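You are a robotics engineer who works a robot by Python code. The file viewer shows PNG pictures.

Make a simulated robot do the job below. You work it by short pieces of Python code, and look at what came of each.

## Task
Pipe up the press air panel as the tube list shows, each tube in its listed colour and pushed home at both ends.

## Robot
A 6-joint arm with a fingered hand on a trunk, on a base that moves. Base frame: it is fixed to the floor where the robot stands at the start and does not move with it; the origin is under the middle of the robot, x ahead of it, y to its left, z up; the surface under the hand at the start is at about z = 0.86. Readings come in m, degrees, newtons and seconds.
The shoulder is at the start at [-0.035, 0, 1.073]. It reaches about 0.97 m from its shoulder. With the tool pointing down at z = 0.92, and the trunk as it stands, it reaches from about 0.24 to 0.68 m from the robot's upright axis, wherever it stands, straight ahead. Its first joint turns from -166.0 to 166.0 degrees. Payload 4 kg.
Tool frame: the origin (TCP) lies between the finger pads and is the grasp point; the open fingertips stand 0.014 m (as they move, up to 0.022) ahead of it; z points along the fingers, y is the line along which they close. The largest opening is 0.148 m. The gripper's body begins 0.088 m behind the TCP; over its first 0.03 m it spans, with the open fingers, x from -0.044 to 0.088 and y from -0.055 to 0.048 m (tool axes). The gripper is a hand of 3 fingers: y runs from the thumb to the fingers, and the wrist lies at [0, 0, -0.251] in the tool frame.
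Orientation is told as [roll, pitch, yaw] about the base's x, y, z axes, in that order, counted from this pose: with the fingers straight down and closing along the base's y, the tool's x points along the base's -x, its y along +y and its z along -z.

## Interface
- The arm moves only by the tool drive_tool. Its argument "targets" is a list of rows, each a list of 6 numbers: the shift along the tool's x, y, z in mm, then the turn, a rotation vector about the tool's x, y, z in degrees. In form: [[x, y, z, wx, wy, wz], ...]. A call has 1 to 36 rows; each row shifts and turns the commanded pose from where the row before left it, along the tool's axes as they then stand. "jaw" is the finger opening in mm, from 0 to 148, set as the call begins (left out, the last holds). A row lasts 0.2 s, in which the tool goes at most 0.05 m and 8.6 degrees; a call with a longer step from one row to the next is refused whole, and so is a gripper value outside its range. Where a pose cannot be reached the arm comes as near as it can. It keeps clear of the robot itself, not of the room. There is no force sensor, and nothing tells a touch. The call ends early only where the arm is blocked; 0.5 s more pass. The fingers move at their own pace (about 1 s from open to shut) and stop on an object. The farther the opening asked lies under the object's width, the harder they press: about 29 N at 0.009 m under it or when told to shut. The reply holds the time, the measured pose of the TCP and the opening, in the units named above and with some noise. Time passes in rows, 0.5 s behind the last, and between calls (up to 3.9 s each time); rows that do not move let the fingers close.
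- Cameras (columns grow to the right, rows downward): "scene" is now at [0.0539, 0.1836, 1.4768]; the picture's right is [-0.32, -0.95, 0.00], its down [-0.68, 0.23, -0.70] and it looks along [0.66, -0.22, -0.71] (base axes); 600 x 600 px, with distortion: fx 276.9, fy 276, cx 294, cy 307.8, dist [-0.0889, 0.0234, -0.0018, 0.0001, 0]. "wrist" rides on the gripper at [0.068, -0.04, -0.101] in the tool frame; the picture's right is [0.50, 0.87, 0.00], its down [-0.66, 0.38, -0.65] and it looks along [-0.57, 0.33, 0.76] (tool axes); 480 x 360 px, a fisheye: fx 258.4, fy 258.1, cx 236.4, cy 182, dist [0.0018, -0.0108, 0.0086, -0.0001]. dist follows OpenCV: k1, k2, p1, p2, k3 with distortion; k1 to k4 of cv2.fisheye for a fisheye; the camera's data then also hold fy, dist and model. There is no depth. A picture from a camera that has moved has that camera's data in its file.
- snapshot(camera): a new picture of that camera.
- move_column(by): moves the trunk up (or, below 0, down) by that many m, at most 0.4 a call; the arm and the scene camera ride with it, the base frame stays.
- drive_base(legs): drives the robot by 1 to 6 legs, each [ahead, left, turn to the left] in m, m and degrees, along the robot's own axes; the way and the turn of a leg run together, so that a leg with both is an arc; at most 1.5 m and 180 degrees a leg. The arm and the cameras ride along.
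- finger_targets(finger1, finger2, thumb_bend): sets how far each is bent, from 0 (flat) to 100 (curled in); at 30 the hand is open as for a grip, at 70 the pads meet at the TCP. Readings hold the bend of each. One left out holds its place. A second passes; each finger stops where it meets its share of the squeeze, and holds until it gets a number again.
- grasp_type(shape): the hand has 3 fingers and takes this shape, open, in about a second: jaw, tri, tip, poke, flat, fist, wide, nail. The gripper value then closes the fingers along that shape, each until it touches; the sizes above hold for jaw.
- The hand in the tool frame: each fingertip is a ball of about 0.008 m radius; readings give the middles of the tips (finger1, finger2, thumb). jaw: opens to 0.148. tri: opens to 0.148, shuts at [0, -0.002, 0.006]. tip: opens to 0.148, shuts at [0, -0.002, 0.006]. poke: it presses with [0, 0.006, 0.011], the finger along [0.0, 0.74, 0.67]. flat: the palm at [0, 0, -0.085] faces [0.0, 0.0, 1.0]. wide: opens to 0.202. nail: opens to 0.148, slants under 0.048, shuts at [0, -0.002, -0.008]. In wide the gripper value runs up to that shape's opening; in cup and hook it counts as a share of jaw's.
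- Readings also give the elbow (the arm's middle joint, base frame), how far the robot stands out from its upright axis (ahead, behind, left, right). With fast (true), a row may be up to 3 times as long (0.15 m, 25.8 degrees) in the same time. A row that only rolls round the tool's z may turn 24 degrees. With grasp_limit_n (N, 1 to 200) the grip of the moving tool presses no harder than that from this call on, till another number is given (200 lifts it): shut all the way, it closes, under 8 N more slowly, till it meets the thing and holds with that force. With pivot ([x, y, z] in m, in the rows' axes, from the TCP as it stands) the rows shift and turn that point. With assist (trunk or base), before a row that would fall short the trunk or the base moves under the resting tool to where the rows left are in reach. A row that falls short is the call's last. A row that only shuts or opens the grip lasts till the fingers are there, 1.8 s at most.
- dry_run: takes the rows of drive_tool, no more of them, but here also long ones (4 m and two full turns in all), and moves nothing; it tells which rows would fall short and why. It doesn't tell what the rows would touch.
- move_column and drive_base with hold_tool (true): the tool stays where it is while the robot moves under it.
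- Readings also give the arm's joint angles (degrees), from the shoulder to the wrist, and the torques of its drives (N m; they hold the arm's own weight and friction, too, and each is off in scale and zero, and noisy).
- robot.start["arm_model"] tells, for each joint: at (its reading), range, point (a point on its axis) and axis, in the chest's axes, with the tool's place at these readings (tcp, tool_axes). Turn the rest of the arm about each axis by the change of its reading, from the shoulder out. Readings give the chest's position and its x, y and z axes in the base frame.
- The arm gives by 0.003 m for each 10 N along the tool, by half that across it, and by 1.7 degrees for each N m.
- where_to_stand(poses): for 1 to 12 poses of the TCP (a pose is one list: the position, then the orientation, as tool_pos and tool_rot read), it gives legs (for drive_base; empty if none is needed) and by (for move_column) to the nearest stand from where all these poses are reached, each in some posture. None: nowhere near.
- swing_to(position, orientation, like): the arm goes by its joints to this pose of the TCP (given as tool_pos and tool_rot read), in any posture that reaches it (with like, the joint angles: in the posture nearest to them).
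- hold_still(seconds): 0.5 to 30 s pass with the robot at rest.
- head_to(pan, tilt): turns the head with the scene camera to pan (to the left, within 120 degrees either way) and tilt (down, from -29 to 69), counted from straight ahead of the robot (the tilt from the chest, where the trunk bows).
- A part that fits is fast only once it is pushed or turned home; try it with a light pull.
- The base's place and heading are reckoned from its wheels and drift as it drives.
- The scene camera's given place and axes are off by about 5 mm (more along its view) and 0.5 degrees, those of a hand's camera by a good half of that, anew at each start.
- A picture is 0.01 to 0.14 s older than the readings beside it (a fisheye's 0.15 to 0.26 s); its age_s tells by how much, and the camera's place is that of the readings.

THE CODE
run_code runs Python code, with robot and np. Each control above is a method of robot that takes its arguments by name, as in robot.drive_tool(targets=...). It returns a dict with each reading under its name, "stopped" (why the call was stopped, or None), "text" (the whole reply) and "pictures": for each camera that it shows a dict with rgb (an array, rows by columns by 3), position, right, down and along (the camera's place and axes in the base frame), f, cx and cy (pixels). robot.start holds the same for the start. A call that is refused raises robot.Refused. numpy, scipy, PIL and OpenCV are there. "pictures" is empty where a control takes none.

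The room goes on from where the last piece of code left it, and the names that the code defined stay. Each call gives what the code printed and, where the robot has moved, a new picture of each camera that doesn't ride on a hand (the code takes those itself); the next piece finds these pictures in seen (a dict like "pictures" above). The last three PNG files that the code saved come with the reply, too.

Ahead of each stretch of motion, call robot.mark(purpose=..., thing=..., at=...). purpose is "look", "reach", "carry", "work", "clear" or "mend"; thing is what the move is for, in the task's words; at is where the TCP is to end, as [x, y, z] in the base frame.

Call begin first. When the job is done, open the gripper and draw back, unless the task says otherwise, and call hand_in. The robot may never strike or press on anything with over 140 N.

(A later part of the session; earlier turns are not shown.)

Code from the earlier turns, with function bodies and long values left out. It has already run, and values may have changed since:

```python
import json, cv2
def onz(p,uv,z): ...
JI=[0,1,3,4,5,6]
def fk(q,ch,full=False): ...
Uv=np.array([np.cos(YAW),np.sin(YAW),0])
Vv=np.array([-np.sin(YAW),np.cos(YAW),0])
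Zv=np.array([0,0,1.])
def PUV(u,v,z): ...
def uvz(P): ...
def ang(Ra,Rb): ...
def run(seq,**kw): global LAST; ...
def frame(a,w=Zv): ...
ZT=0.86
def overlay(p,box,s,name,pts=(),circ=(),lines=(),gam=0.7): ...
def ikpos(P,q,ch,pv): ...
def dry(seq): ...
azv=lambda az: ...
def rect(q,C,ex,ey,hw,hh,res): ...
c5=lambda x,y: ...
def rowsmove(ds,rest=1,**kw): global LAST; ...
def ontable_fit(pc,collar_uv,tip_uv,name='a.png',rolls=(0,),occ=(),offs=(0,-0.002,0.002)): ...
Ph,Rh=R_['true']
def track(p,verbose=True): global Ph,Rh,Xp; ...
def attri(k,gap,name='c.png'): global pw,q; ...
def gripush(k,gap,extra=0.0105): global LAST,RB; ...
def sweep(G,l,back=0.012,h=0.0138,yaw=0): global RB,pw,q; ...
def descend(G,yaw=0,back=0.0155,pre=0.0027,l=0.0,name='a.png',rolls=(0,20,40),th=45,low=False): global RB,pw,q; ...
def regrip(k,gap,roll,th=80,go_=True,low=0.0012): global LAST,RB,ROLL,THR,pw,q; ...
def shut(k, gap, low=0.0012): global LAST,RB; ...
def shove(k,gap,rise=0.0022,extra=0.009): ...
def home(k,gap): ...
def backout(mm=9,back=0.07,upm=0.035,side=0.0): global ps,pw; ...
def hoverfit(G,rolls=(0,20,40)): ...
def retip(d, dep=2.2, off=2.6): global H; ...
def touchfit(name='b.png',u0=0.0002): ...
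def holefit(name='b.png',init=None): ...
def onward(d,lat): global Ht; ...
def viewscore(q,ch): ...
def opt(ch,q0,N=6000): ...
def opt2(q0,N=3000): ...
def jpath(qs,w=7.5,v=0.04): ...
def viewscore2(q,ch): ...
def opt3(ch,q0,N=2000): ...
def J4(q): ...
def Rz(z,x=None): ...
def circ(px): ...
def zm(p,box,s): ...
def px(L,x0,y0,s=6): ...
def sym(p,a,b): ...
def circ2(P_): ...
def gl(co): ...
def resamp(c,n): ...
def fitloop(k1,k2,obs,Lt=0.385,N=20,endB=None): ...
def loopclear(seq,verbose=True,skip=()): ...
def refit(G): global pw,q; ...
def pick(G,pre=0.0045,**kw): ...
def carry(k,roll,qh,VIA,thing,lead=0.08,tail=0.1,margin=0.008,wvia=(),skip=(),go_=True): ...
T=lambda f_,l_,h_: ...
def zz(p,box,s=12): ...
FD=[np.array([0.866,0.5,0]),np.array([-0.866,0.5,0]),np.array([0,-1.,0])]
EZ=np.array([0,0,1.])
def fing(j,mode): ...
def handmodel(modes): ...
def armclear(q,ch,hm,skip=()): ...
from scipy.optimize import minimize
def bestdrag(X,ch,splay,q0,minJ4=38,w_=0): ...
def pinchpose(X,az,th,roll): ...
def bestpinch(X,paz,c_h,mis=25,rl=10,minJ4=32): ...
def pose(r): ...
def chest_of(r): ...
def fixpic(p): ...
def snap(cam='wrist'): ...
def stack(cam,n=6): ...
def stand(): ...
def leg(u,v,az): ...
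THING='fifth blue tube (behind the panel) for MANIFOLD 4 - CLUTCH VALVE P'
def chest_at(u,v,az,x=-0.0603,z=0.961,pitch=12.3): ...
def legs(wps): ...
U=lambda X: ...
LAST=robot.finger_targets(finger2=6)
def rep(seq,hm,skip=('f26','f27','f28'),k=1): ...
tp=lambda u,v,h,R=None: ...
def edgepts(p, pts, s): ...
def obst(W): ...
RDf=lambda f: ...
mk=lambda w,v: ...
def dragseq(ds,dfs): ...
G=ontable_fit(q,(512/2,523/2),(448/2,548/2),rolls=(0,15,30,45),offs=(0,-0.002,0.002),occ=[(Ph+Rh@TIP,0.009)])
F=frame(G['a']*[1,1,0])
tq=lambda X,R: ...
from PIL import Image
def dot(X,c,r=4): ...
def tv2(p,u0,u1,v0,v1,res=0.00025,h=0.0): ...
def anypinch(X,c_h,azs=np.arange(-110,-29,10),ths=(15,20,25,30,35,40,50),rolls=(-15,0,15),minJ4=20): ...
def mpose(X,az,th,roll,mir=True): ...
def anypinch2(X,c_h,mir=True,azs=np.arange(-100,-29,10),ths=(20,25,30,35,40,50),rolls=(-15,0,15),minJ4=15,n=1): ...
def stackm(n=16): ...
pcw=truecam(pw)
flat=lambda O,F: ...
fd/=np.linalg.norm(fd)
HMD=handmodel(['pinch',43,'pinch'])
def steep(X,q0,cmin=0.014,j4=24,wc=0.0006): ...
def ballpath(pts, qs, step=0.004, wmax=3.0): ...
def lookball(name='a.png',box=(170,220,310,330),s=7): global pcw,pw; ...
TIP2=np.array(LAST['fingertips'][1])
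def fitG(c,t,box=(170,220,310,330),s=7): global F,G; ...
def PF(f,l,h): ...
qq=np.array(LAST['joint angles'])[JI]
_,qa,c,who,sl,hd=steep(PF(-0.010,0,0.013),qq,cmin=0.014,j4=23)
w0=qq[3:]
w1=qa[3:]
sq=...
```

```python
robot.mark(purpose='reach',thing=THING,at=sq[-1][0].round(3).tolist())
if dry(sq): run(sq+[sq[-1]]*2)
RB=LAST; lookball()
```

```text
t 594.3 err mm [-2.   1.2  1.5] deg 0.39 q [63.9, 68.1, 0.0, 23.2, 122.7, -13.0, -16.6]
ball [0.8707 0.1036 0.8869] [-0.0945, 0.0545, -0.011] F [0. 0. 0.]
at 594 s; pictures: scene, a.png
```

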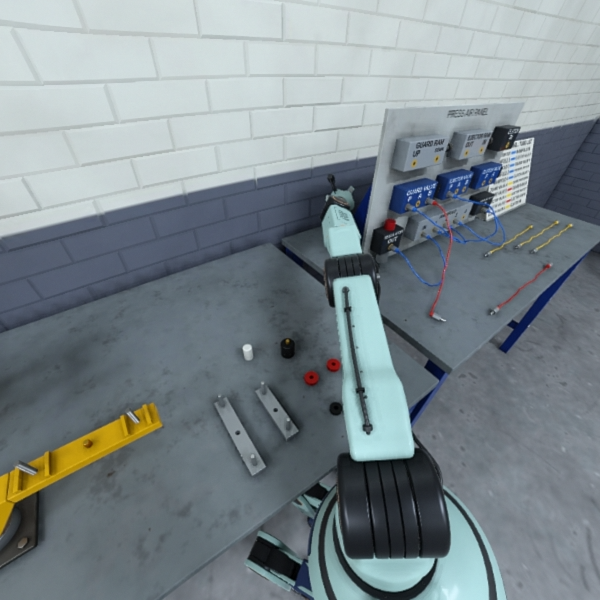

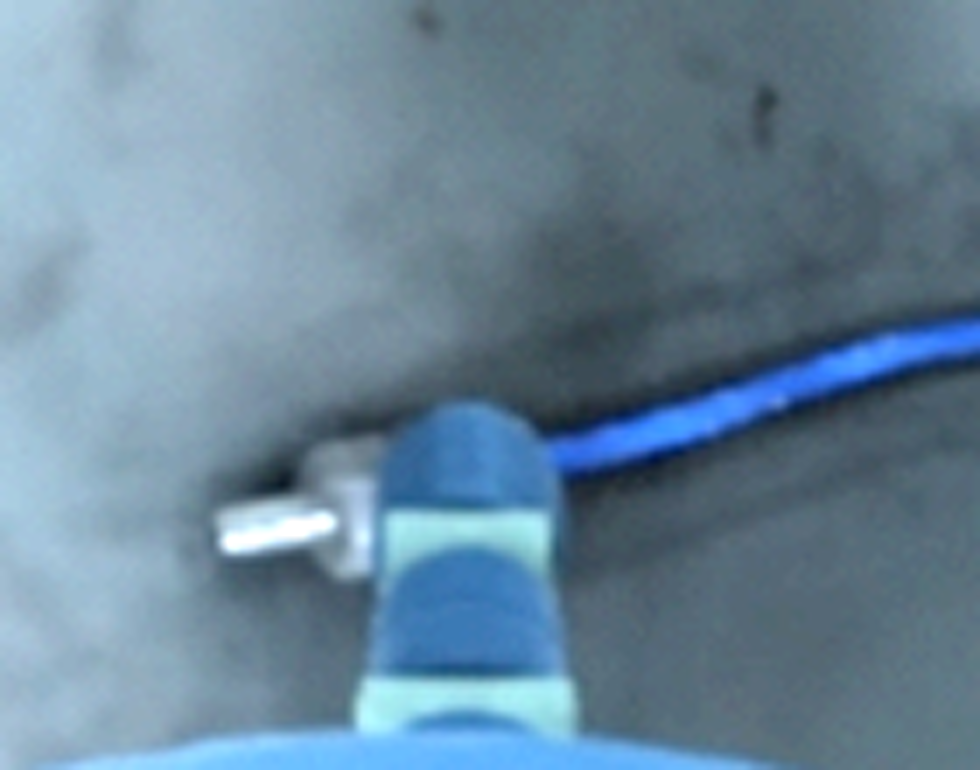

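```python
def axisfit(stem,tube,box=(170,220,310,330),s=7):
    # stem: px of the stem's tip centre (top highlight corrected by hand), tube: px of the tube near the collar
    px_=lambda c:(box[0]+(c[0]+.5)/s-.5,box[1]+(c[1]+.5)/s-.5)
    A=onz(pcw,[px_(stem)],ZT+0.0072)[0]; B=onz(pcw,[px_(tube)],ZT+0.0068)[0]; a=(A-B)*[1,1,0]; L=np.linalg.norm(a); a/=L; Fm=frame(a); O=A-a*0.0141
    Xb=Ph+Rh@np.array(LAST['fingertips'][1]); print('O',uvz(O).round(4),'az',round(np.degrees(np.arctan2(a@Vv,a@Uv)),1),'L',round(L,4),'ball f,l,h',(Fm.T@(Xb-O)*1000).round(1)); return dict(O=O,a=a,roll=0)
G2=axisfit((215,533),(570,456))
print('cam',uvz(pcw['position']).round(3))
overlay(pcw,(185,260,275,320),11,'a.png',pts=[G['O'],G['O']+G['a']*0.0141,G['O']-G['a']*0.0272,G['O']-G['a']*0.035],circ=[(Ph+Rh@TIP2,0.008)],gam=0.5)
```

```text
O [0.8762 0.1122 0.8684] az 64.4 L 0.0495 ball f,l,h [-10.1   1.3  18.5]
cam [0.898 0.202 1.069]
at 594 s; pictures: a.png
```

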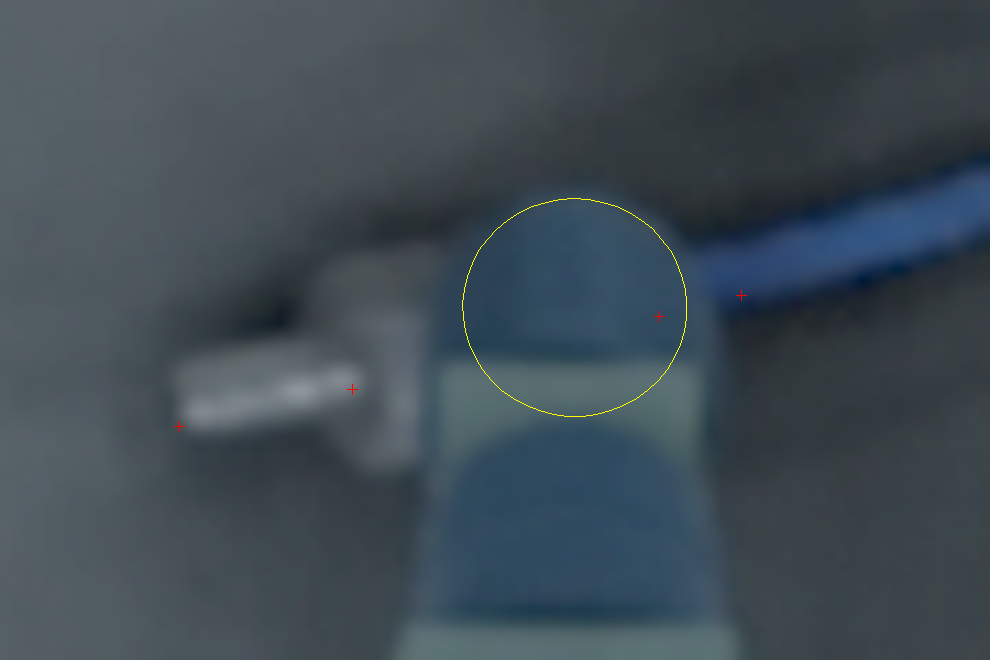

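```python
G=G2; F=frame(G['a']); flex=Rh@(-np.cos(np.radians(43))*FD[1]+np.sin(np.radians(43))*EZ); print('flexion in plug frame',(F.T@flex).round(2))
RB=LAST
robot.mark(purpose='work',thing=THING,at=(pose(LAST)[0]+F[:,0]*0.02).round(3).tolist())
rowsmove([-F[:,1]*0.001-Zv*0.002+F[:,0]*0.001,-Zv*0.002,-Zv*0.0015],rest=1)
lookball()
```

```text
flexion in plug frame [-0.01 -0.86  0.51]
ball [0.876  0.1016 0.8856] [-0.0906, 0.0531, -0.0072] F [ 1.9 -1.6 -3. ]
at 595 s; pictures: scene, a.png
```

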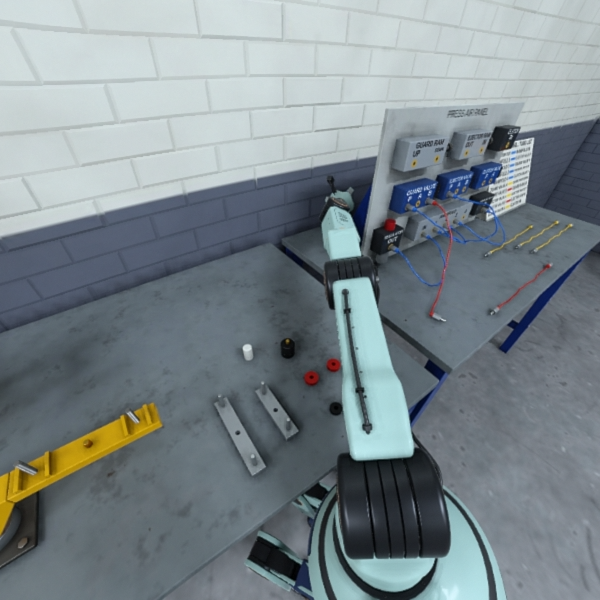

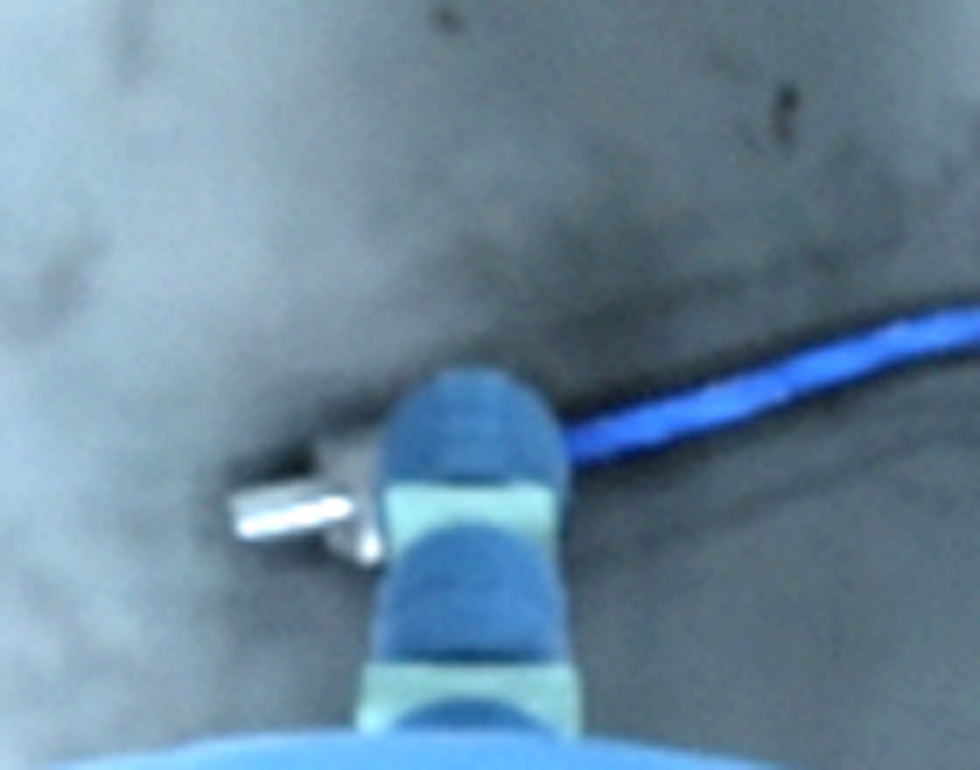

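```python
def autoaxis(show=True):
    # rectify on the plane of the plug's axis, around the ball; fit stem (bright/grey) and tube (blue)
    Xb=Ph+Rh@np.array(LAST['fingertips'][1]); a=G['a']*[1,1,0]; Fm=frame(a); C=Xb.copy(); C[2]=ZT+0.0074
    I,_,xs,ys=rect(pcw,C,-Fm[:,0],Fm[:,1],0.06,0.022,0.00012); I=(255*np.clip(I/np.percentile(I,99.5),0,1)**0.7).astype(np.uint8).copy()
    for l in (-5,0,5):
        y=int((l*1e-3+0.022)/0.00012); I[y,::6 if l else 2]=(255,0,0) if l==0 else (0,255,0)
    for f in range(-50,51,10):
        x=int((-f*1e-3+0.06)/0.00012); cv2.putText(I,str(f),(x-8,14),0,0.45,(255,255,0),1); I[::6,x]=(0,255,0)
    Image.fromarray(I).save('b.png')
autoaxis()
G2=axisfit((232,514),(580,444))
```

```text
O [0.8783 0.1115 0.8684] az 63.8 L 0.0478 ball f,l,h [-9.9 -2.2 17.2]
at 595 s; pictures: b.png
```

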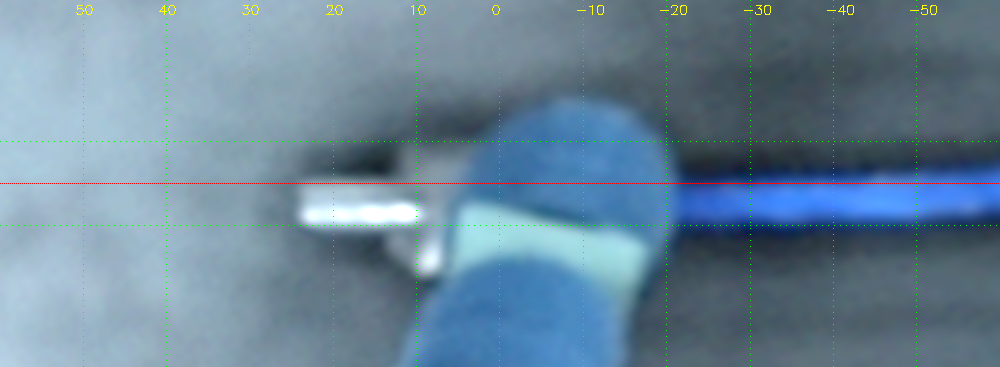

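```python
G=G2; F=frame(G['a']); a_,l_=F[:,0],F[:,1]
rowsmove([a_*0.002+l_*0.003,a_*0.006+l_*0.0016,a_*0.007,a_*0.005],rest=1)
lookball(); autoaxis()
```

```text
ball [0.8757 0.1226 0.8828] [-0.0931, 0.0546, -0.0106] F [-2.1  1.9 -0. ]
at 597 s; pictures: scene, a.png, b.png
```

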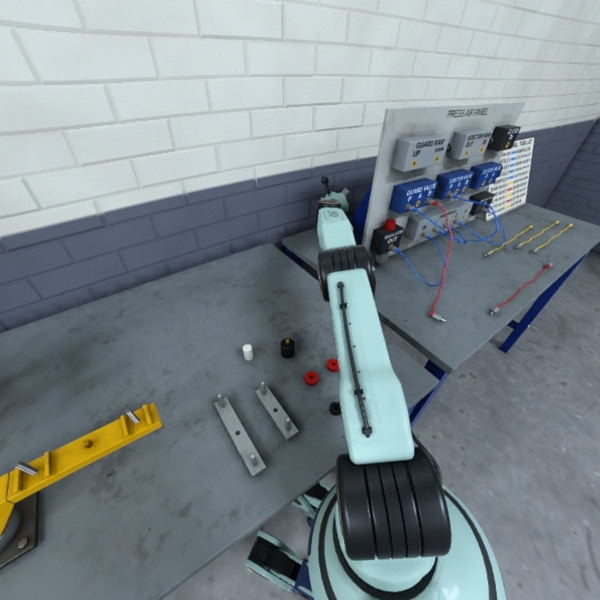

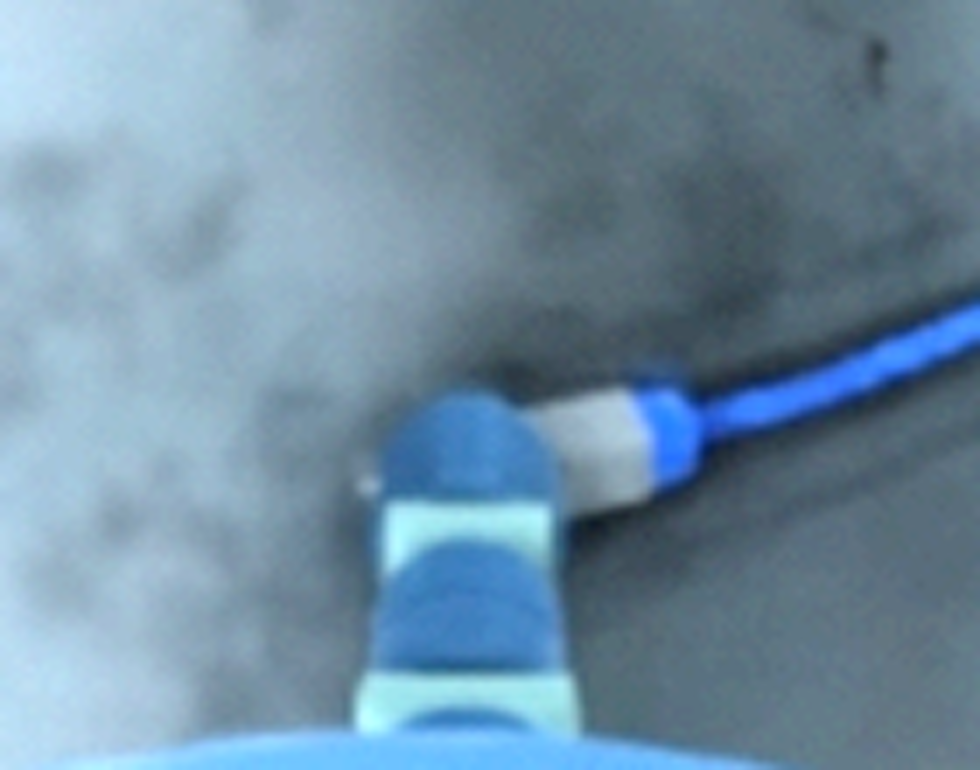

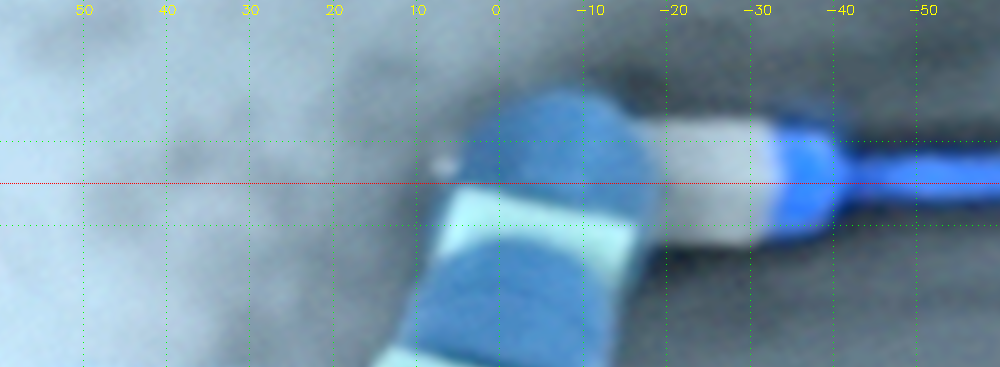

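```python
Xb=Ph+Rh@np.array(LAST['fingertips'][1]); O=Xb-F[:,0]*0.0085-F[:,1]*0.0007; O[2]=ZT+0.0072; G=dict(O=O,a=G['a'],roll=0); print(uvz(O))
TIP2=np.array(LAST['fingertips'][1]); ch=chest_of(LAST); qq=np.array(LAST['joint angles'])[JI]; print(qq, LAST['chest position'])
for f,h in ((-0.025,0.015),(-0.039,0.012)):
    for cm in (0.012,0.008):
        _,qa,c,who,sl,hd=steep(PF(f,0,h),qq,cmin=cm,j4=20); print(f,uvz(PF(f,0,h)).round(3),qa.round(),round(c,3),who,round(sl),round(hd))
```

```text
[0.8726 0.1147 0.8684]
[ 62.2  64.5  31.  103.3 -13.    3.3] [-0.0575, 0.7064, 0.9682]
-0.025 [0.862 0.092 0.883] [ 63.  71.  20. 103. -19.   1.] 0.012 ('body-0.15', 'gusset') 43 98
-0.025 [0.862 0.092 0.883] [ 63.  70.  21. 105. -19.   3.] 0.008 ('body-0.15', 'gusset') 45 101
-0.039 [0.855 0.08  0.88 ] [ 62.  73.  20.  97. -16. -14.] 0.012 ('body-0.15', 'gusset') 32 90
-0.039 [0.855 0.08  0.88 ] [ 63.  73.  20. 100. -16. -10.] 0.008 ('body-0.15', 'gusset') 36 93
at 597 s; pictures: none, as the robot has not moved
```

```python
_,qa,c,who,sl,hd=steep(PF(-0.040,-0.0005,0.012),qq,cmin=0.0095,j4=20); print(qa.round(),c,sl,hd)
w0=qq[3:]; w1=qa[3:]
sq=ballpath([PF(0.004,0,0.0215),PF(-0.022,-0.0005,0.0215),PF(-0.037,-0.0005,0.017),PF(-0.040,-0.0005,0.0125)],[w0*.85+w1*.15,w0*.25+w1*.75,w1,w1],step=0.009,wmax=4)
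m=rep(sq,HMD)
if m>0.006 and dry(sq):
    robot.mark(purpose='reach',thing=THING,at=sq[-1][0].round(3).tolist())
    run(sq+[sq[-1]]); RB=LAST; lookball(); autoaxis()
```

```text
[ 62.  73.  20. 101. -15. -17.] 0.00950003994473906 33.41695723195388 91.40730898388301
[0.874 0.12  0.889] [ 62.  64.  31. 100. -13.   3.] 0.03 ('body-0.12', 'gusset') 
[0.872 0.114 0.889] [ 62.  65.  30. 100. -14.  -0.] 0.029 ('body-0.12', 'gusset') 
[0.869 0.108 0.889] [ 62.  66.  29. 100. -14.  -3.] 0.027 ('body-0.15', 'gusset') 
[0.866 0.103 0.889] [ 62.  67.  27.  99. -14.  -6.] 0.025 ('body-0.15', 'gusset') 
[0.864 0.097 0.889] [ 62.  68.  26.  99. -15.  -8.] 0.023 ('body-0.15', 'gusset') 
[0.86  0.09  0.887] [ 62.  70.  25.  98. -15. -10.] 0.019 ('body-0.15', 'gusset') 
[0.857 0.083 0.885] [ 62.  71.  23.  97. -15. -13.] 0.014 ('body-0.15', 'gusset') 
[0.856 0.081 0.88 ] [ 62.  72.  22.  97. -15. -12.] 0.01 ('body-0.15', 'gusset') 
t 598.9 err mm [ 2.4 -0.   1.7] deg 0.33 q [62.2, 74.1, 0.0, 17.5, 105.0, -16.0, -20.6]
ball [0.8557 0.0798 0.8801] [-0.0931, 0.0546, -0.0106] F [0. 0. 0.]
at 599 s; pictures: scene, a.png, b.png
```

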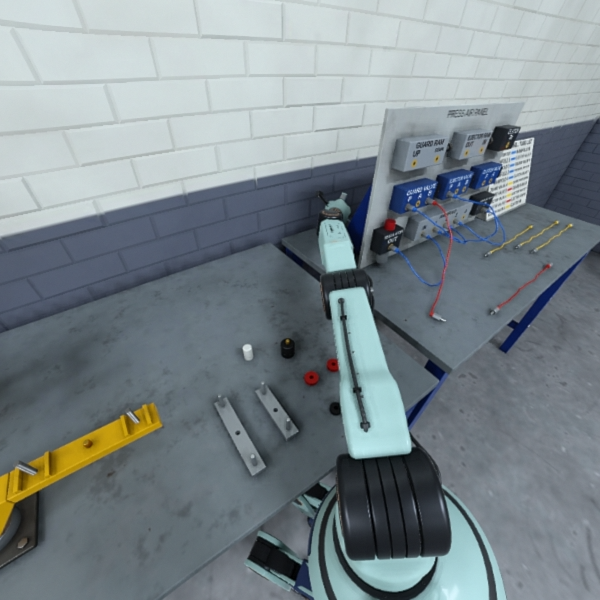

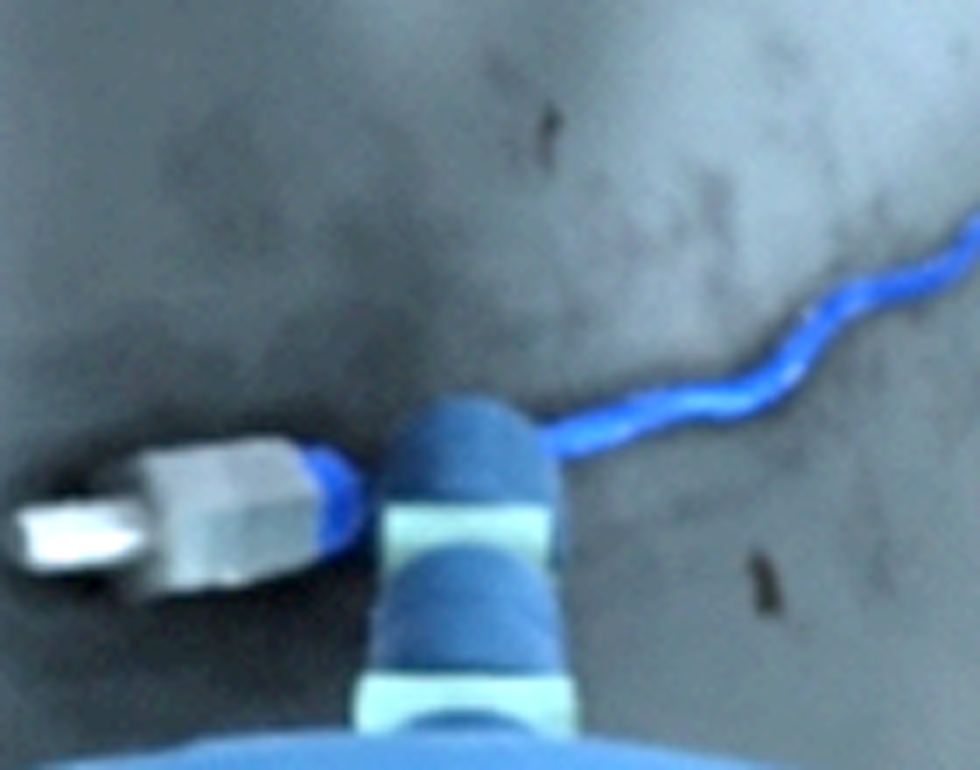

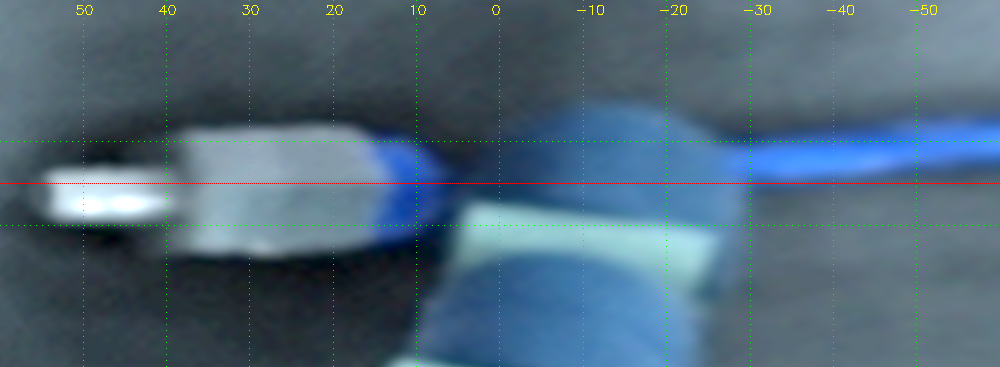

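```python
def hookpull(d,lat=0,az=None,dz=0,cmin=0.014,frac=1.0,step=0.006):
    global G,F,TIP2,ch
    if az is not None: G=dict(G); G['a']=azv(az); F=frame(G['a'])
    TIP2=np.array(LAST['fingertips'][1]); ch=chest_of(LAST); qq=np.array(LAST['joint angles'])[JI]; Xb=Ph+Rh@TIP2
    X1=Xb+F[:,0]*d+F[:,1]*lat+Zv*dz
    _,qa,c,who,sl,hd=steep(X1,qq,cmin=cmin,j4=22,wc=0.002); w1=qq[3:]+(qa[3:]-qq[3:])*frac
    sq=ballpath([Xb+F[:,0]*d*0.25+F[:,1]*lat*0.8+Zv*dz,X1],[qq[3:]*.85+w1*.15,w1],step=step,wmax=3)
    R1=sq[-1][1]; dd=uvz(R1@fd); print('to',uvz(X1).round(4),'slope',round(np.degrees(np.arcsin(-dd[2]))),'base az',round(np.degrees(np.arctan2(-dd[1],-dd[0]))),'turn',round(ang(R1,pose(LAST)[1]),1),'rows',len(sq))
    m=rep(sq,HMD,k=20)
    if m>0.005 and dry(sq):
        robot.mark(purpose='work',thing=THING,at=sq[-1][0].round(3).tolist()); run(sq+[sq[-1]]); lookball(); autoaxis()
hookpull(0.022,az=65.5,dz=-0.0004,frac=0.7)
```

```text
to [0.8648 0.0998 0.8797] slope 42 base az 96 turn 13.2 rows 5
[0.86  0.085 0.881] [ 62.  75.  15. 114. -17. -27.] 0.016 ('body-0.15', 'gusset') 
[0.867 0.1   0.881] [ 62.  71.  19. 116. -17. -18.] 0.021 ('body-0.15', 'gusset') 
t 600.5 err mm [-1.3  1.3 -0.3] deg 0.41 q [62.3, 70.3, 0.0, 21.7, 110.0, -15.9, -12.4]
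ball [0.8647 0.1008 0.8796] [-0.0931, 0.0546, -0.0106] F [-1.8  2.5 -0.5]
at 601 s; pictures: scene, a.png, b.png
```

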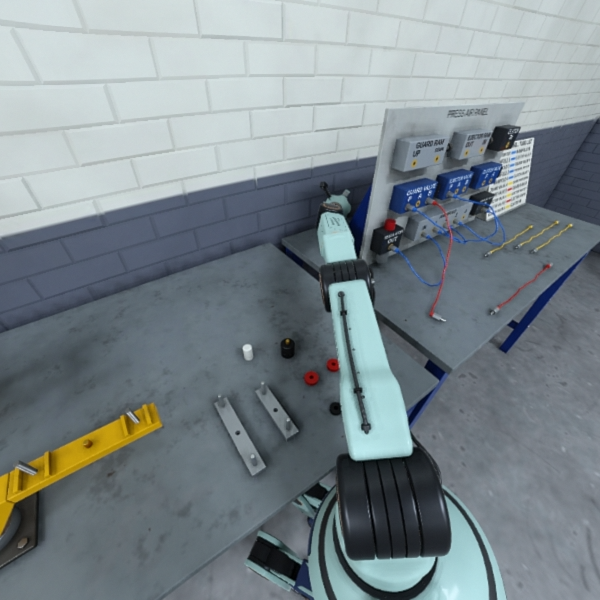

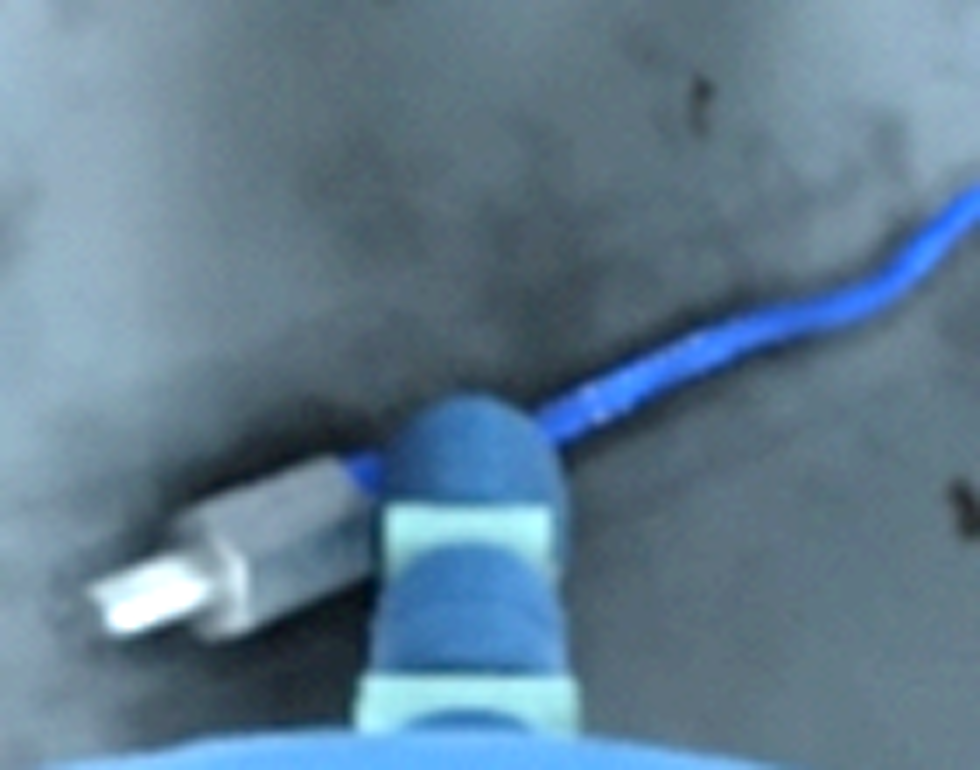

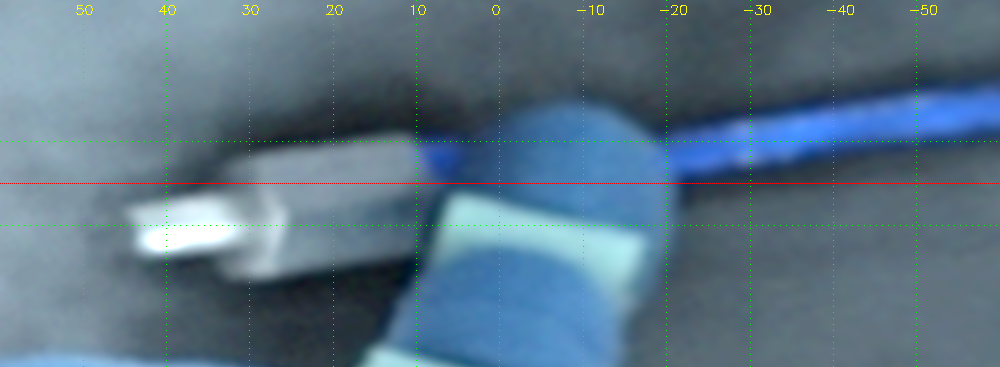

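```python
hookpull(0.030,az=72.5,frac=0.6)
```

```text
to [0.8738 0.1294 0.8796] slope 52 base az 105 turn 14.4 rows 7
[0.867 0.104 0.881] [ 62.  69.  23. 111. -16. -12.] 0.022 ('body-0.15', 'gusset') 
[0.875 0.129 0.881] [ 63.  66.  26. 126. -16. -14.] 0.028 ('body-0.15', 'gusset') 
t 602.5 err mm [ 0.9 -2.3 -0.4] deg 0.26 q [62.7, 67.5, 0.0, 22.7, 130.9, -17.3, -19.4]
ball [0.8747 0.1268 0.8802] [-0.0931, 0.0546, -0.0106] F [ 1.5 -0.  -0.5]
at 602 s; pictures: scene, a.png, b.png
```

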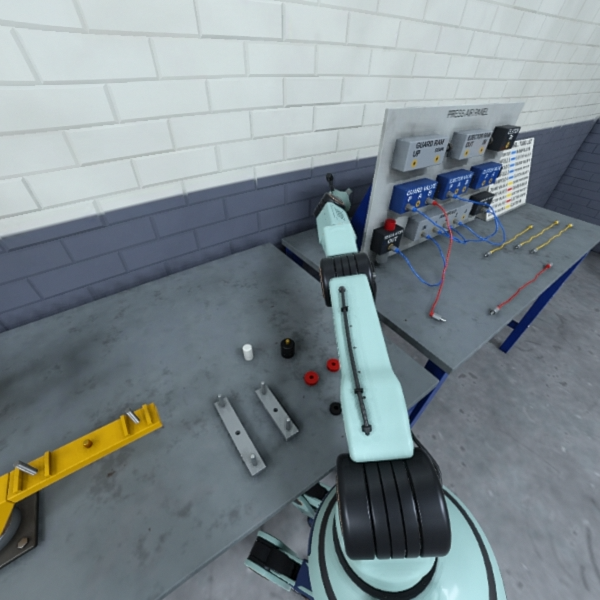

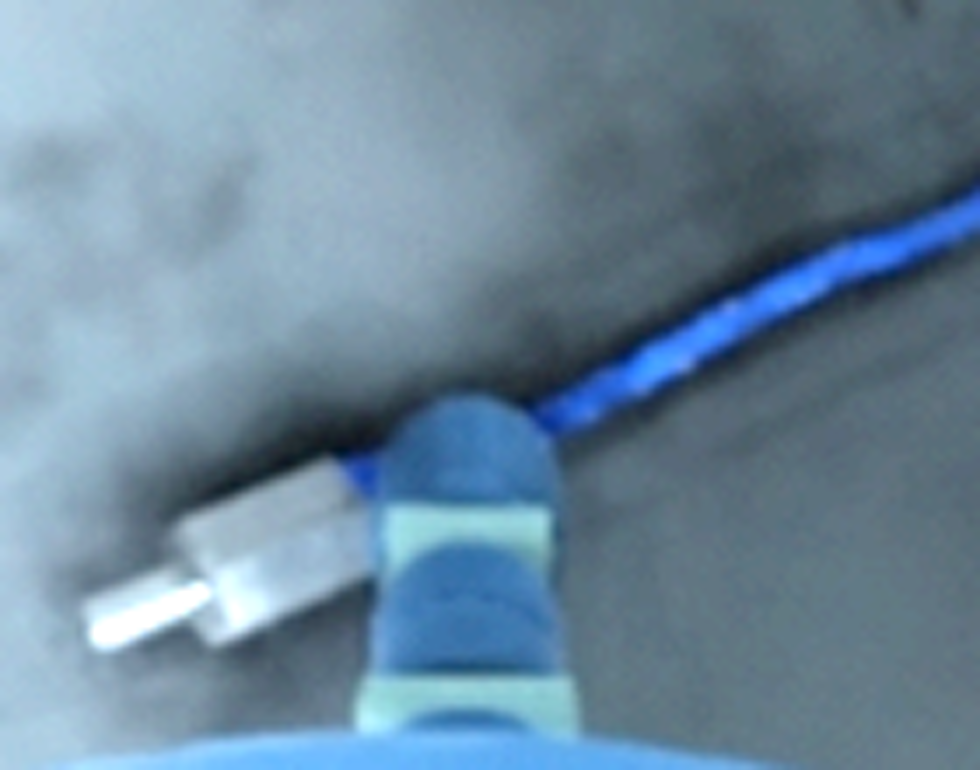

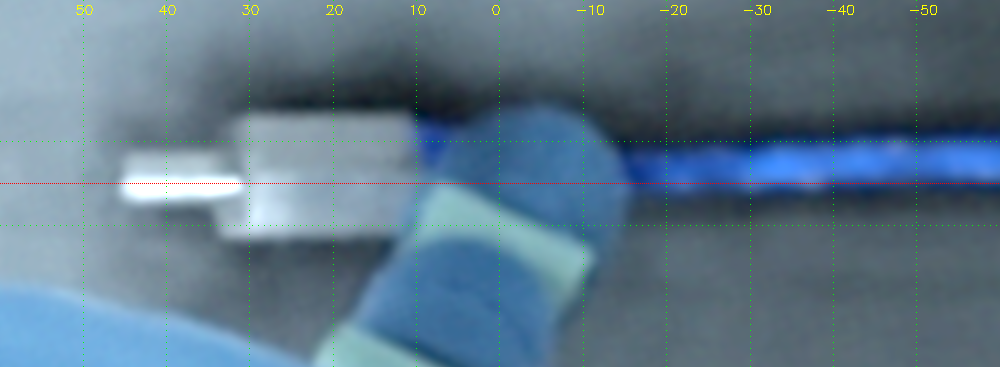

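```python
for u,v in ((.90,.21),(.91,.24),(.92,.27),(.89,.24),(.895,.27),(.90,.30),(.93,.30)):
    X=PUV(u,v,ZT+0.008)
    print(u,v,anypinch2(X,ch,False,azs=(-100,-90,-80),ths=(45,55),rolls=(0,),minJ4=20,n=3))
```

```text
0.9 0.21 []
0.91 0.24 []
0.92 0.27 []
0.89 0.24 []
0.895 0.27 []
0.9 0.3 []
0.93 0.3 []
at 602 s; pictures: none, as the robot has not moved
```

```python
def minhead(u,v,ths=(45,52,58)):
    X=PUV(u,v,ZT+0.008)
    for az in np.arange(-105,-40,5):
        o=anypinch2(X,ch,False,azs=(az,),ths=ths,rolls=(0,),minJ4=20,n=1)
        if o and o[0][0]>0.008: return o[0]
for v in (0.22,0.25,0.28,0.31):
    for u in (0.84,0.86,0.88,0.90,0.92):
        print(u,v,minhead(u,v))
```

```text
0.84 0.22 None
0.86 0.22 (0.009, -80, 52, 0, [54.0, 65.0, 25.0, 141.0, -57.0, 72.0], ('f18', 'gusset'))
0.88 0.22 (0.02, -75, 58, 0, [53.0, 62.0, 33.0, 132.0, -49.0, 78.0], ('f17', 'gusset'))
0.9 0.22 (0.023, -70, 58, 0, [53.0, 64.0, 29.0, 135.0, -46.0, 72.0], ('th8', 'bench'))
0.92 0.22 (0.023, -65, 58, 0, [53.0, 68.0, 21.0, 140.0, -44.0, 64.0], ('th8', 'bench'))
0.84 0.25 (0.028, -90, 52, 0, [51.0, 64.0, 25.0, 138.0, -67.0, 81.0], ('th8', 'bench'))
0.86 0.25 (0.023, -85, 58, 0, [49.0, 63.0, 31.0, 130.0, -60.0, 86.0], ('th8', 'bench'))
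0.88 0.25 (0.023, -80, 58, 0, [50.0, 64.0, 29.0, 131.0, -57.0, 82.0], ('th8', 'bench'))
0.9 0.25 (0.023, -75, 58, 0, [50.0, 66.0, 25.0, 133.0, -54.0, 76.0], ('th8', 'bench'))
0.92 0.25 (0.023, -65, 58, 0, [51.0, 61.0, 35.0, 133.0, -41.0, 73.0], ('th8', 'bench'))
0.84 0.28 (0.023, -95, 58, 0, [47.0, 66.0, 24.0, 130.0, -74.0, 89.0], ('th8', 'bench'))
0.86 0.28 (0.023, -90, 58, 0, [47.0, 67.0, 22.0, 130.0, -70.0, 86.0], ('th8', 'bench'))
0.88 0.28 (0.028, -80, 52, 0, [49.0, 62.0, 29.0, 138.0, -60.0, 77.0], ('th8', 'bench'))
0.9 0.28 (0.028, -75, 52, 0, [49.0, 65.0, 24.0, 141.0, -58.0, 71.0], ('th8', 'bench'))
0.92 0.28 (0.023, -70, 58, 0, [48.0, 62.0, 32.0, 131.0, -49.0, 78.0], ('th8', 'bench'))
0.84 0.31 (0.028, -95, 52, 0, [46.0, 62.0, 28.0, 136.0, -74.0, 89.0], ('th8', 'bench'))
0.86 0.31 (0.028, -90, 52, 0, [46.0, 63.0, 25.0, 137.0, -71.0, 84.0], ('th8', 'bench'))
0.88 0.31 (0.028, -85, 52, 0, [46.0, 66.0, 20.0, -42.0, 69.0, -101.0], ('th8', 'bench'))
0.9 0.31 (0.023, -80, 58, 0, [44.0, 64.0, 28.0, 130.0, -62.0, 84.0], ('th8', 'bench'))
0.92 0.31 (0.023, -75, 58, 0, [45.0, 65.0, 24.0, 131.0, -58.0, 79.0], ('th8', 'bench'))
at 602 s; pictures: none, as the robot has not moved
```

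```python
hookpull(0.040,az=73.0,lat=-0.0006,frac=0.25,step=0.008)
```

```text
to [0.887  0.1648 0.8802] slope 56 base az 107 turn 3.7 rows 6
[0.877 0.131 0.881] [ 62.  67.  24. 131. -17. -19.] 0.03 ('body-0.12', 'gusset') 
[0.887 0.165 0.881] [ 61.  63.  29. 133. -17. -19.] 0.027 ('th7', 'wall') 
t 604.1 err mm [0.3 1.2 1. ] deg 0.41 q [60.6, 62.8, 0.0, 29.6, 131.9, -17.3, -17.5]
ball [0.8867 0.1666 0.8807] [-0.0931, 0.0546, -0.0106] F [ 2.3 -1.1 -0.6]
at 604 s; pictures: scene, a.png, b.png
```

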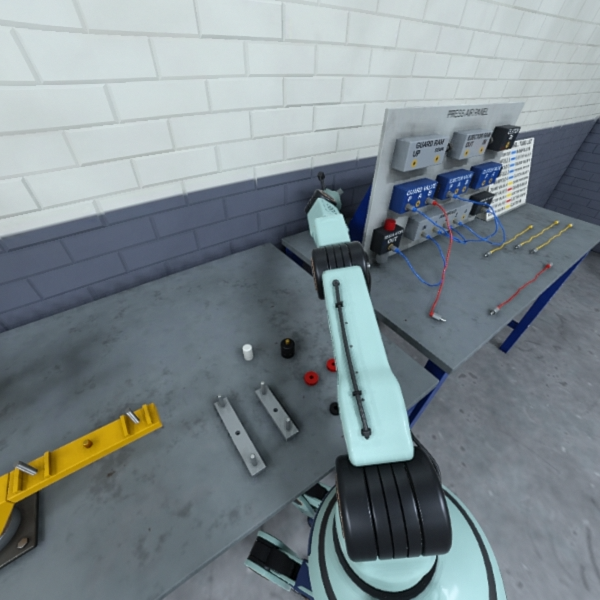

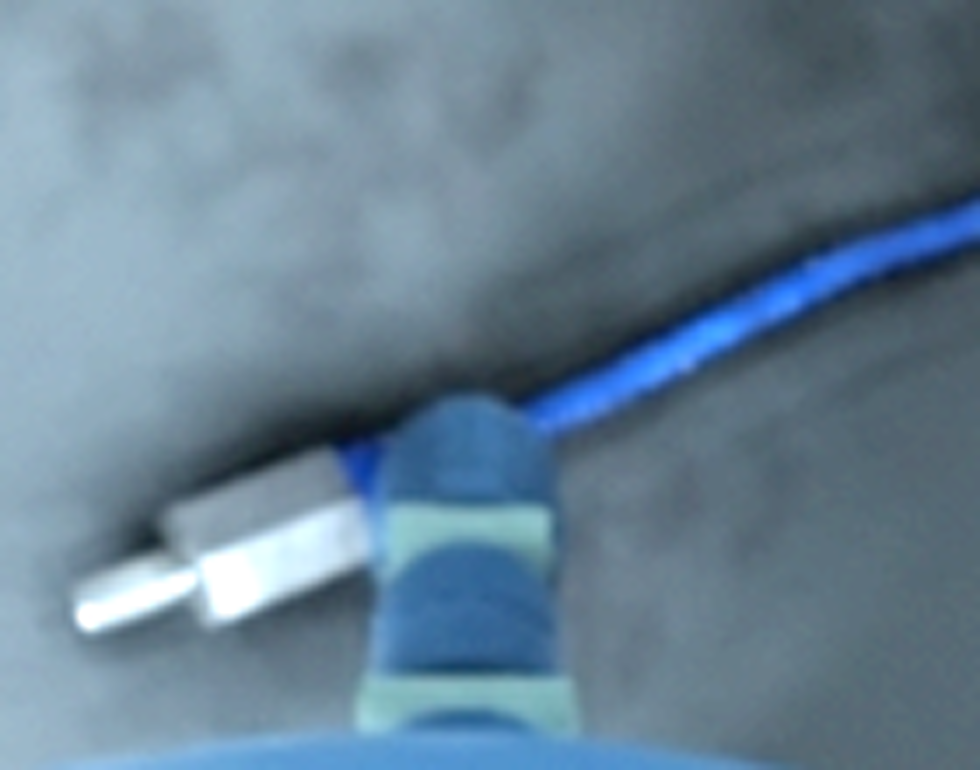

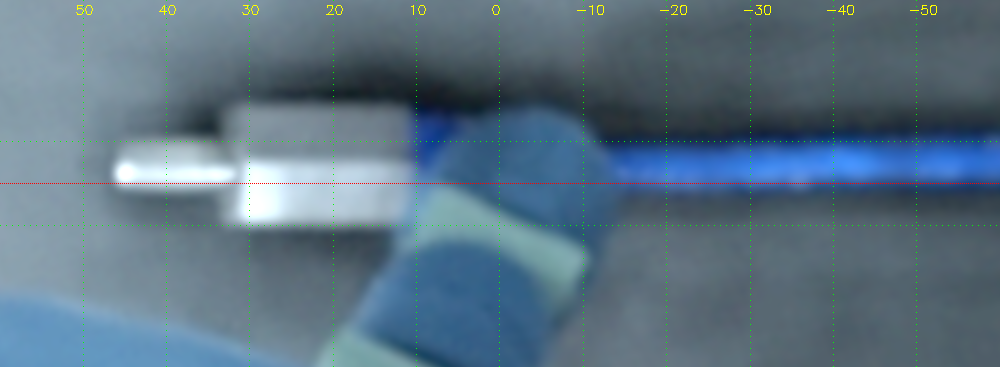

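```python
hookpull(0.052,az=73.0,lat=-0.0045,frac=0.6,step=0.008,cmin=0.018)
```

```text
to [0.9062 0.215  0.8807] slope 60 base az 114 turn 5.8 rows 7
[0.892 0.172 0.882] [ 60.  63.  29. 133. -18. -18.] 0.023 ('th7', 'wall') 
[0.908 0.215 0.882] [ 58.  59.  34. 133. -18. -13.] 0.012 ('th7', 'wall') 
t 605.9 err mm [-0.2 -1.   0.2] deg 0.49 q [58.1, 59.1, 0.0, 34.8, 131.6, -16.9, -11.3]
ball [0.9062 0.2137 0.8802] [-0.0931, 0.0546, -0.0106] F [ 2.3 -0.1 -1.2]
at 606 s; pictures: scene, a.png, b.png
```

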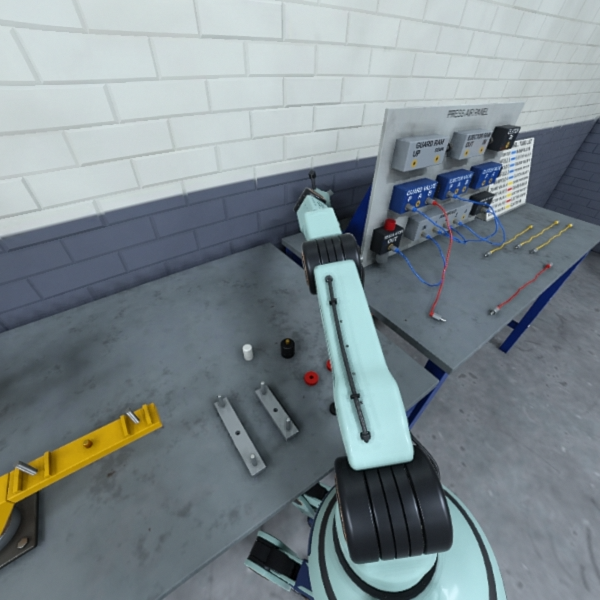

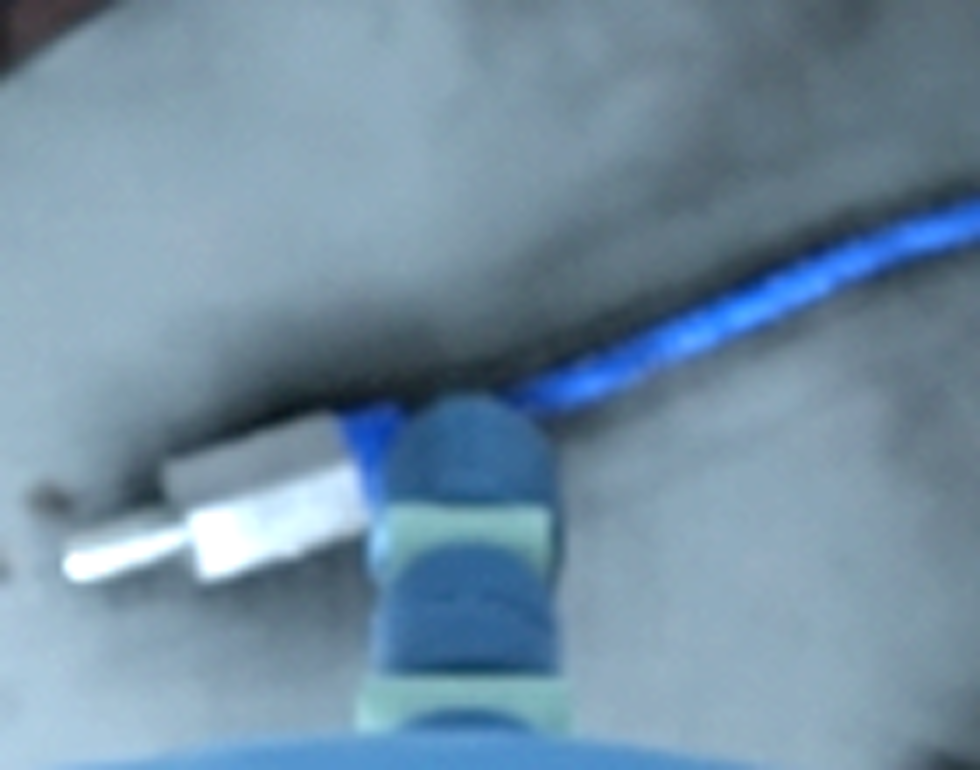

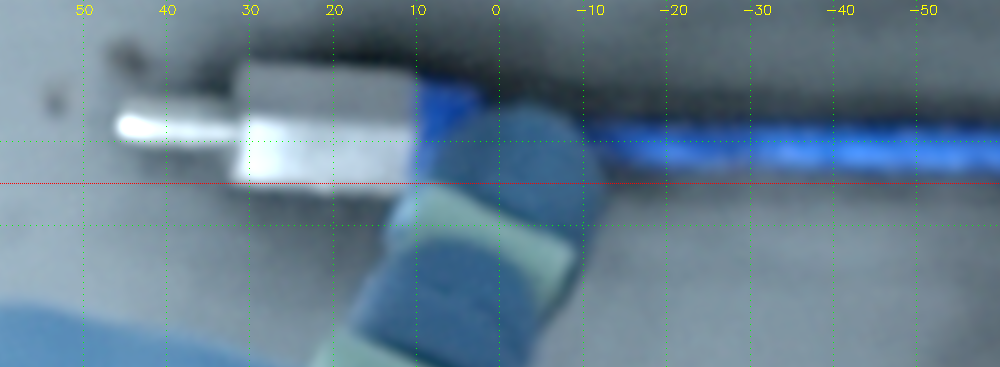

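```python
fitG((400,440),(60,565))
qq=np.array(LAST['joint angles'])[JI]; ch=chest_of(LAST)
def clearopt(X,q0,cmin=0.02,j4=25,wc=0.0002):
    def J(x):
        q_=ikpos(X,np.r_[q0[:3],x],ch,TIP2); P,R=fk(q_,ch); e=np.linalg.norm(P+R@TIP2-X); c,who=armclear(q_,ch,HMD,('f27','f28','f26')); d=uvz(R@fd); sl=np.degrees(np.arcsin(-d[2])); hd=np.degrees(np.arctan2(-d[1],-d[0]))
        return 0.002*max(0,60-sl)+8*max(0,cmin-c)+20*e+0.01*max(0,j4-q_[2])+wc*np.abs(x-q0[3:]).sum(),q_,c,who,sl,hd
    r=minimize(lambda x:J(x)[0],np.array(q0[3:],float),method='Nelder-Mead',options=dict(maxfev=400,xatol=0.2,fatol=1e-5,initial_simplex=np.array(q0[3:],float)+np.r_[np.zeros((1,3)),np.eye(3)*10])); return J(r.x)
for X in (PF(-0.014,-0.021,0.003),PF(-0.014,0.035,0.003)):
    _,qa,c,who,sl,hd=clearopt(X,qq); print(uvz(X).round(3),qa.round(),round(c,3),who,round(sl),round(hd))
```

```text
O uvz [0.9227 0.2413 0.8685] az 68.1 init az 71.8 roll 30 rms 4.5
ball in plug frame [-31.7   5.   11.7]
[0.937 0.22  0.871] [ 61.  64.  28. 146. -17.   1.] 0.02 ('th8', 'wall') 60 152
[0.885 0.241 0.871] [ 57.  53.  46. 132. -17. -11.] 0.027 ('th7', 'wall') 63 109
at 606 s; pictures: b.png
```

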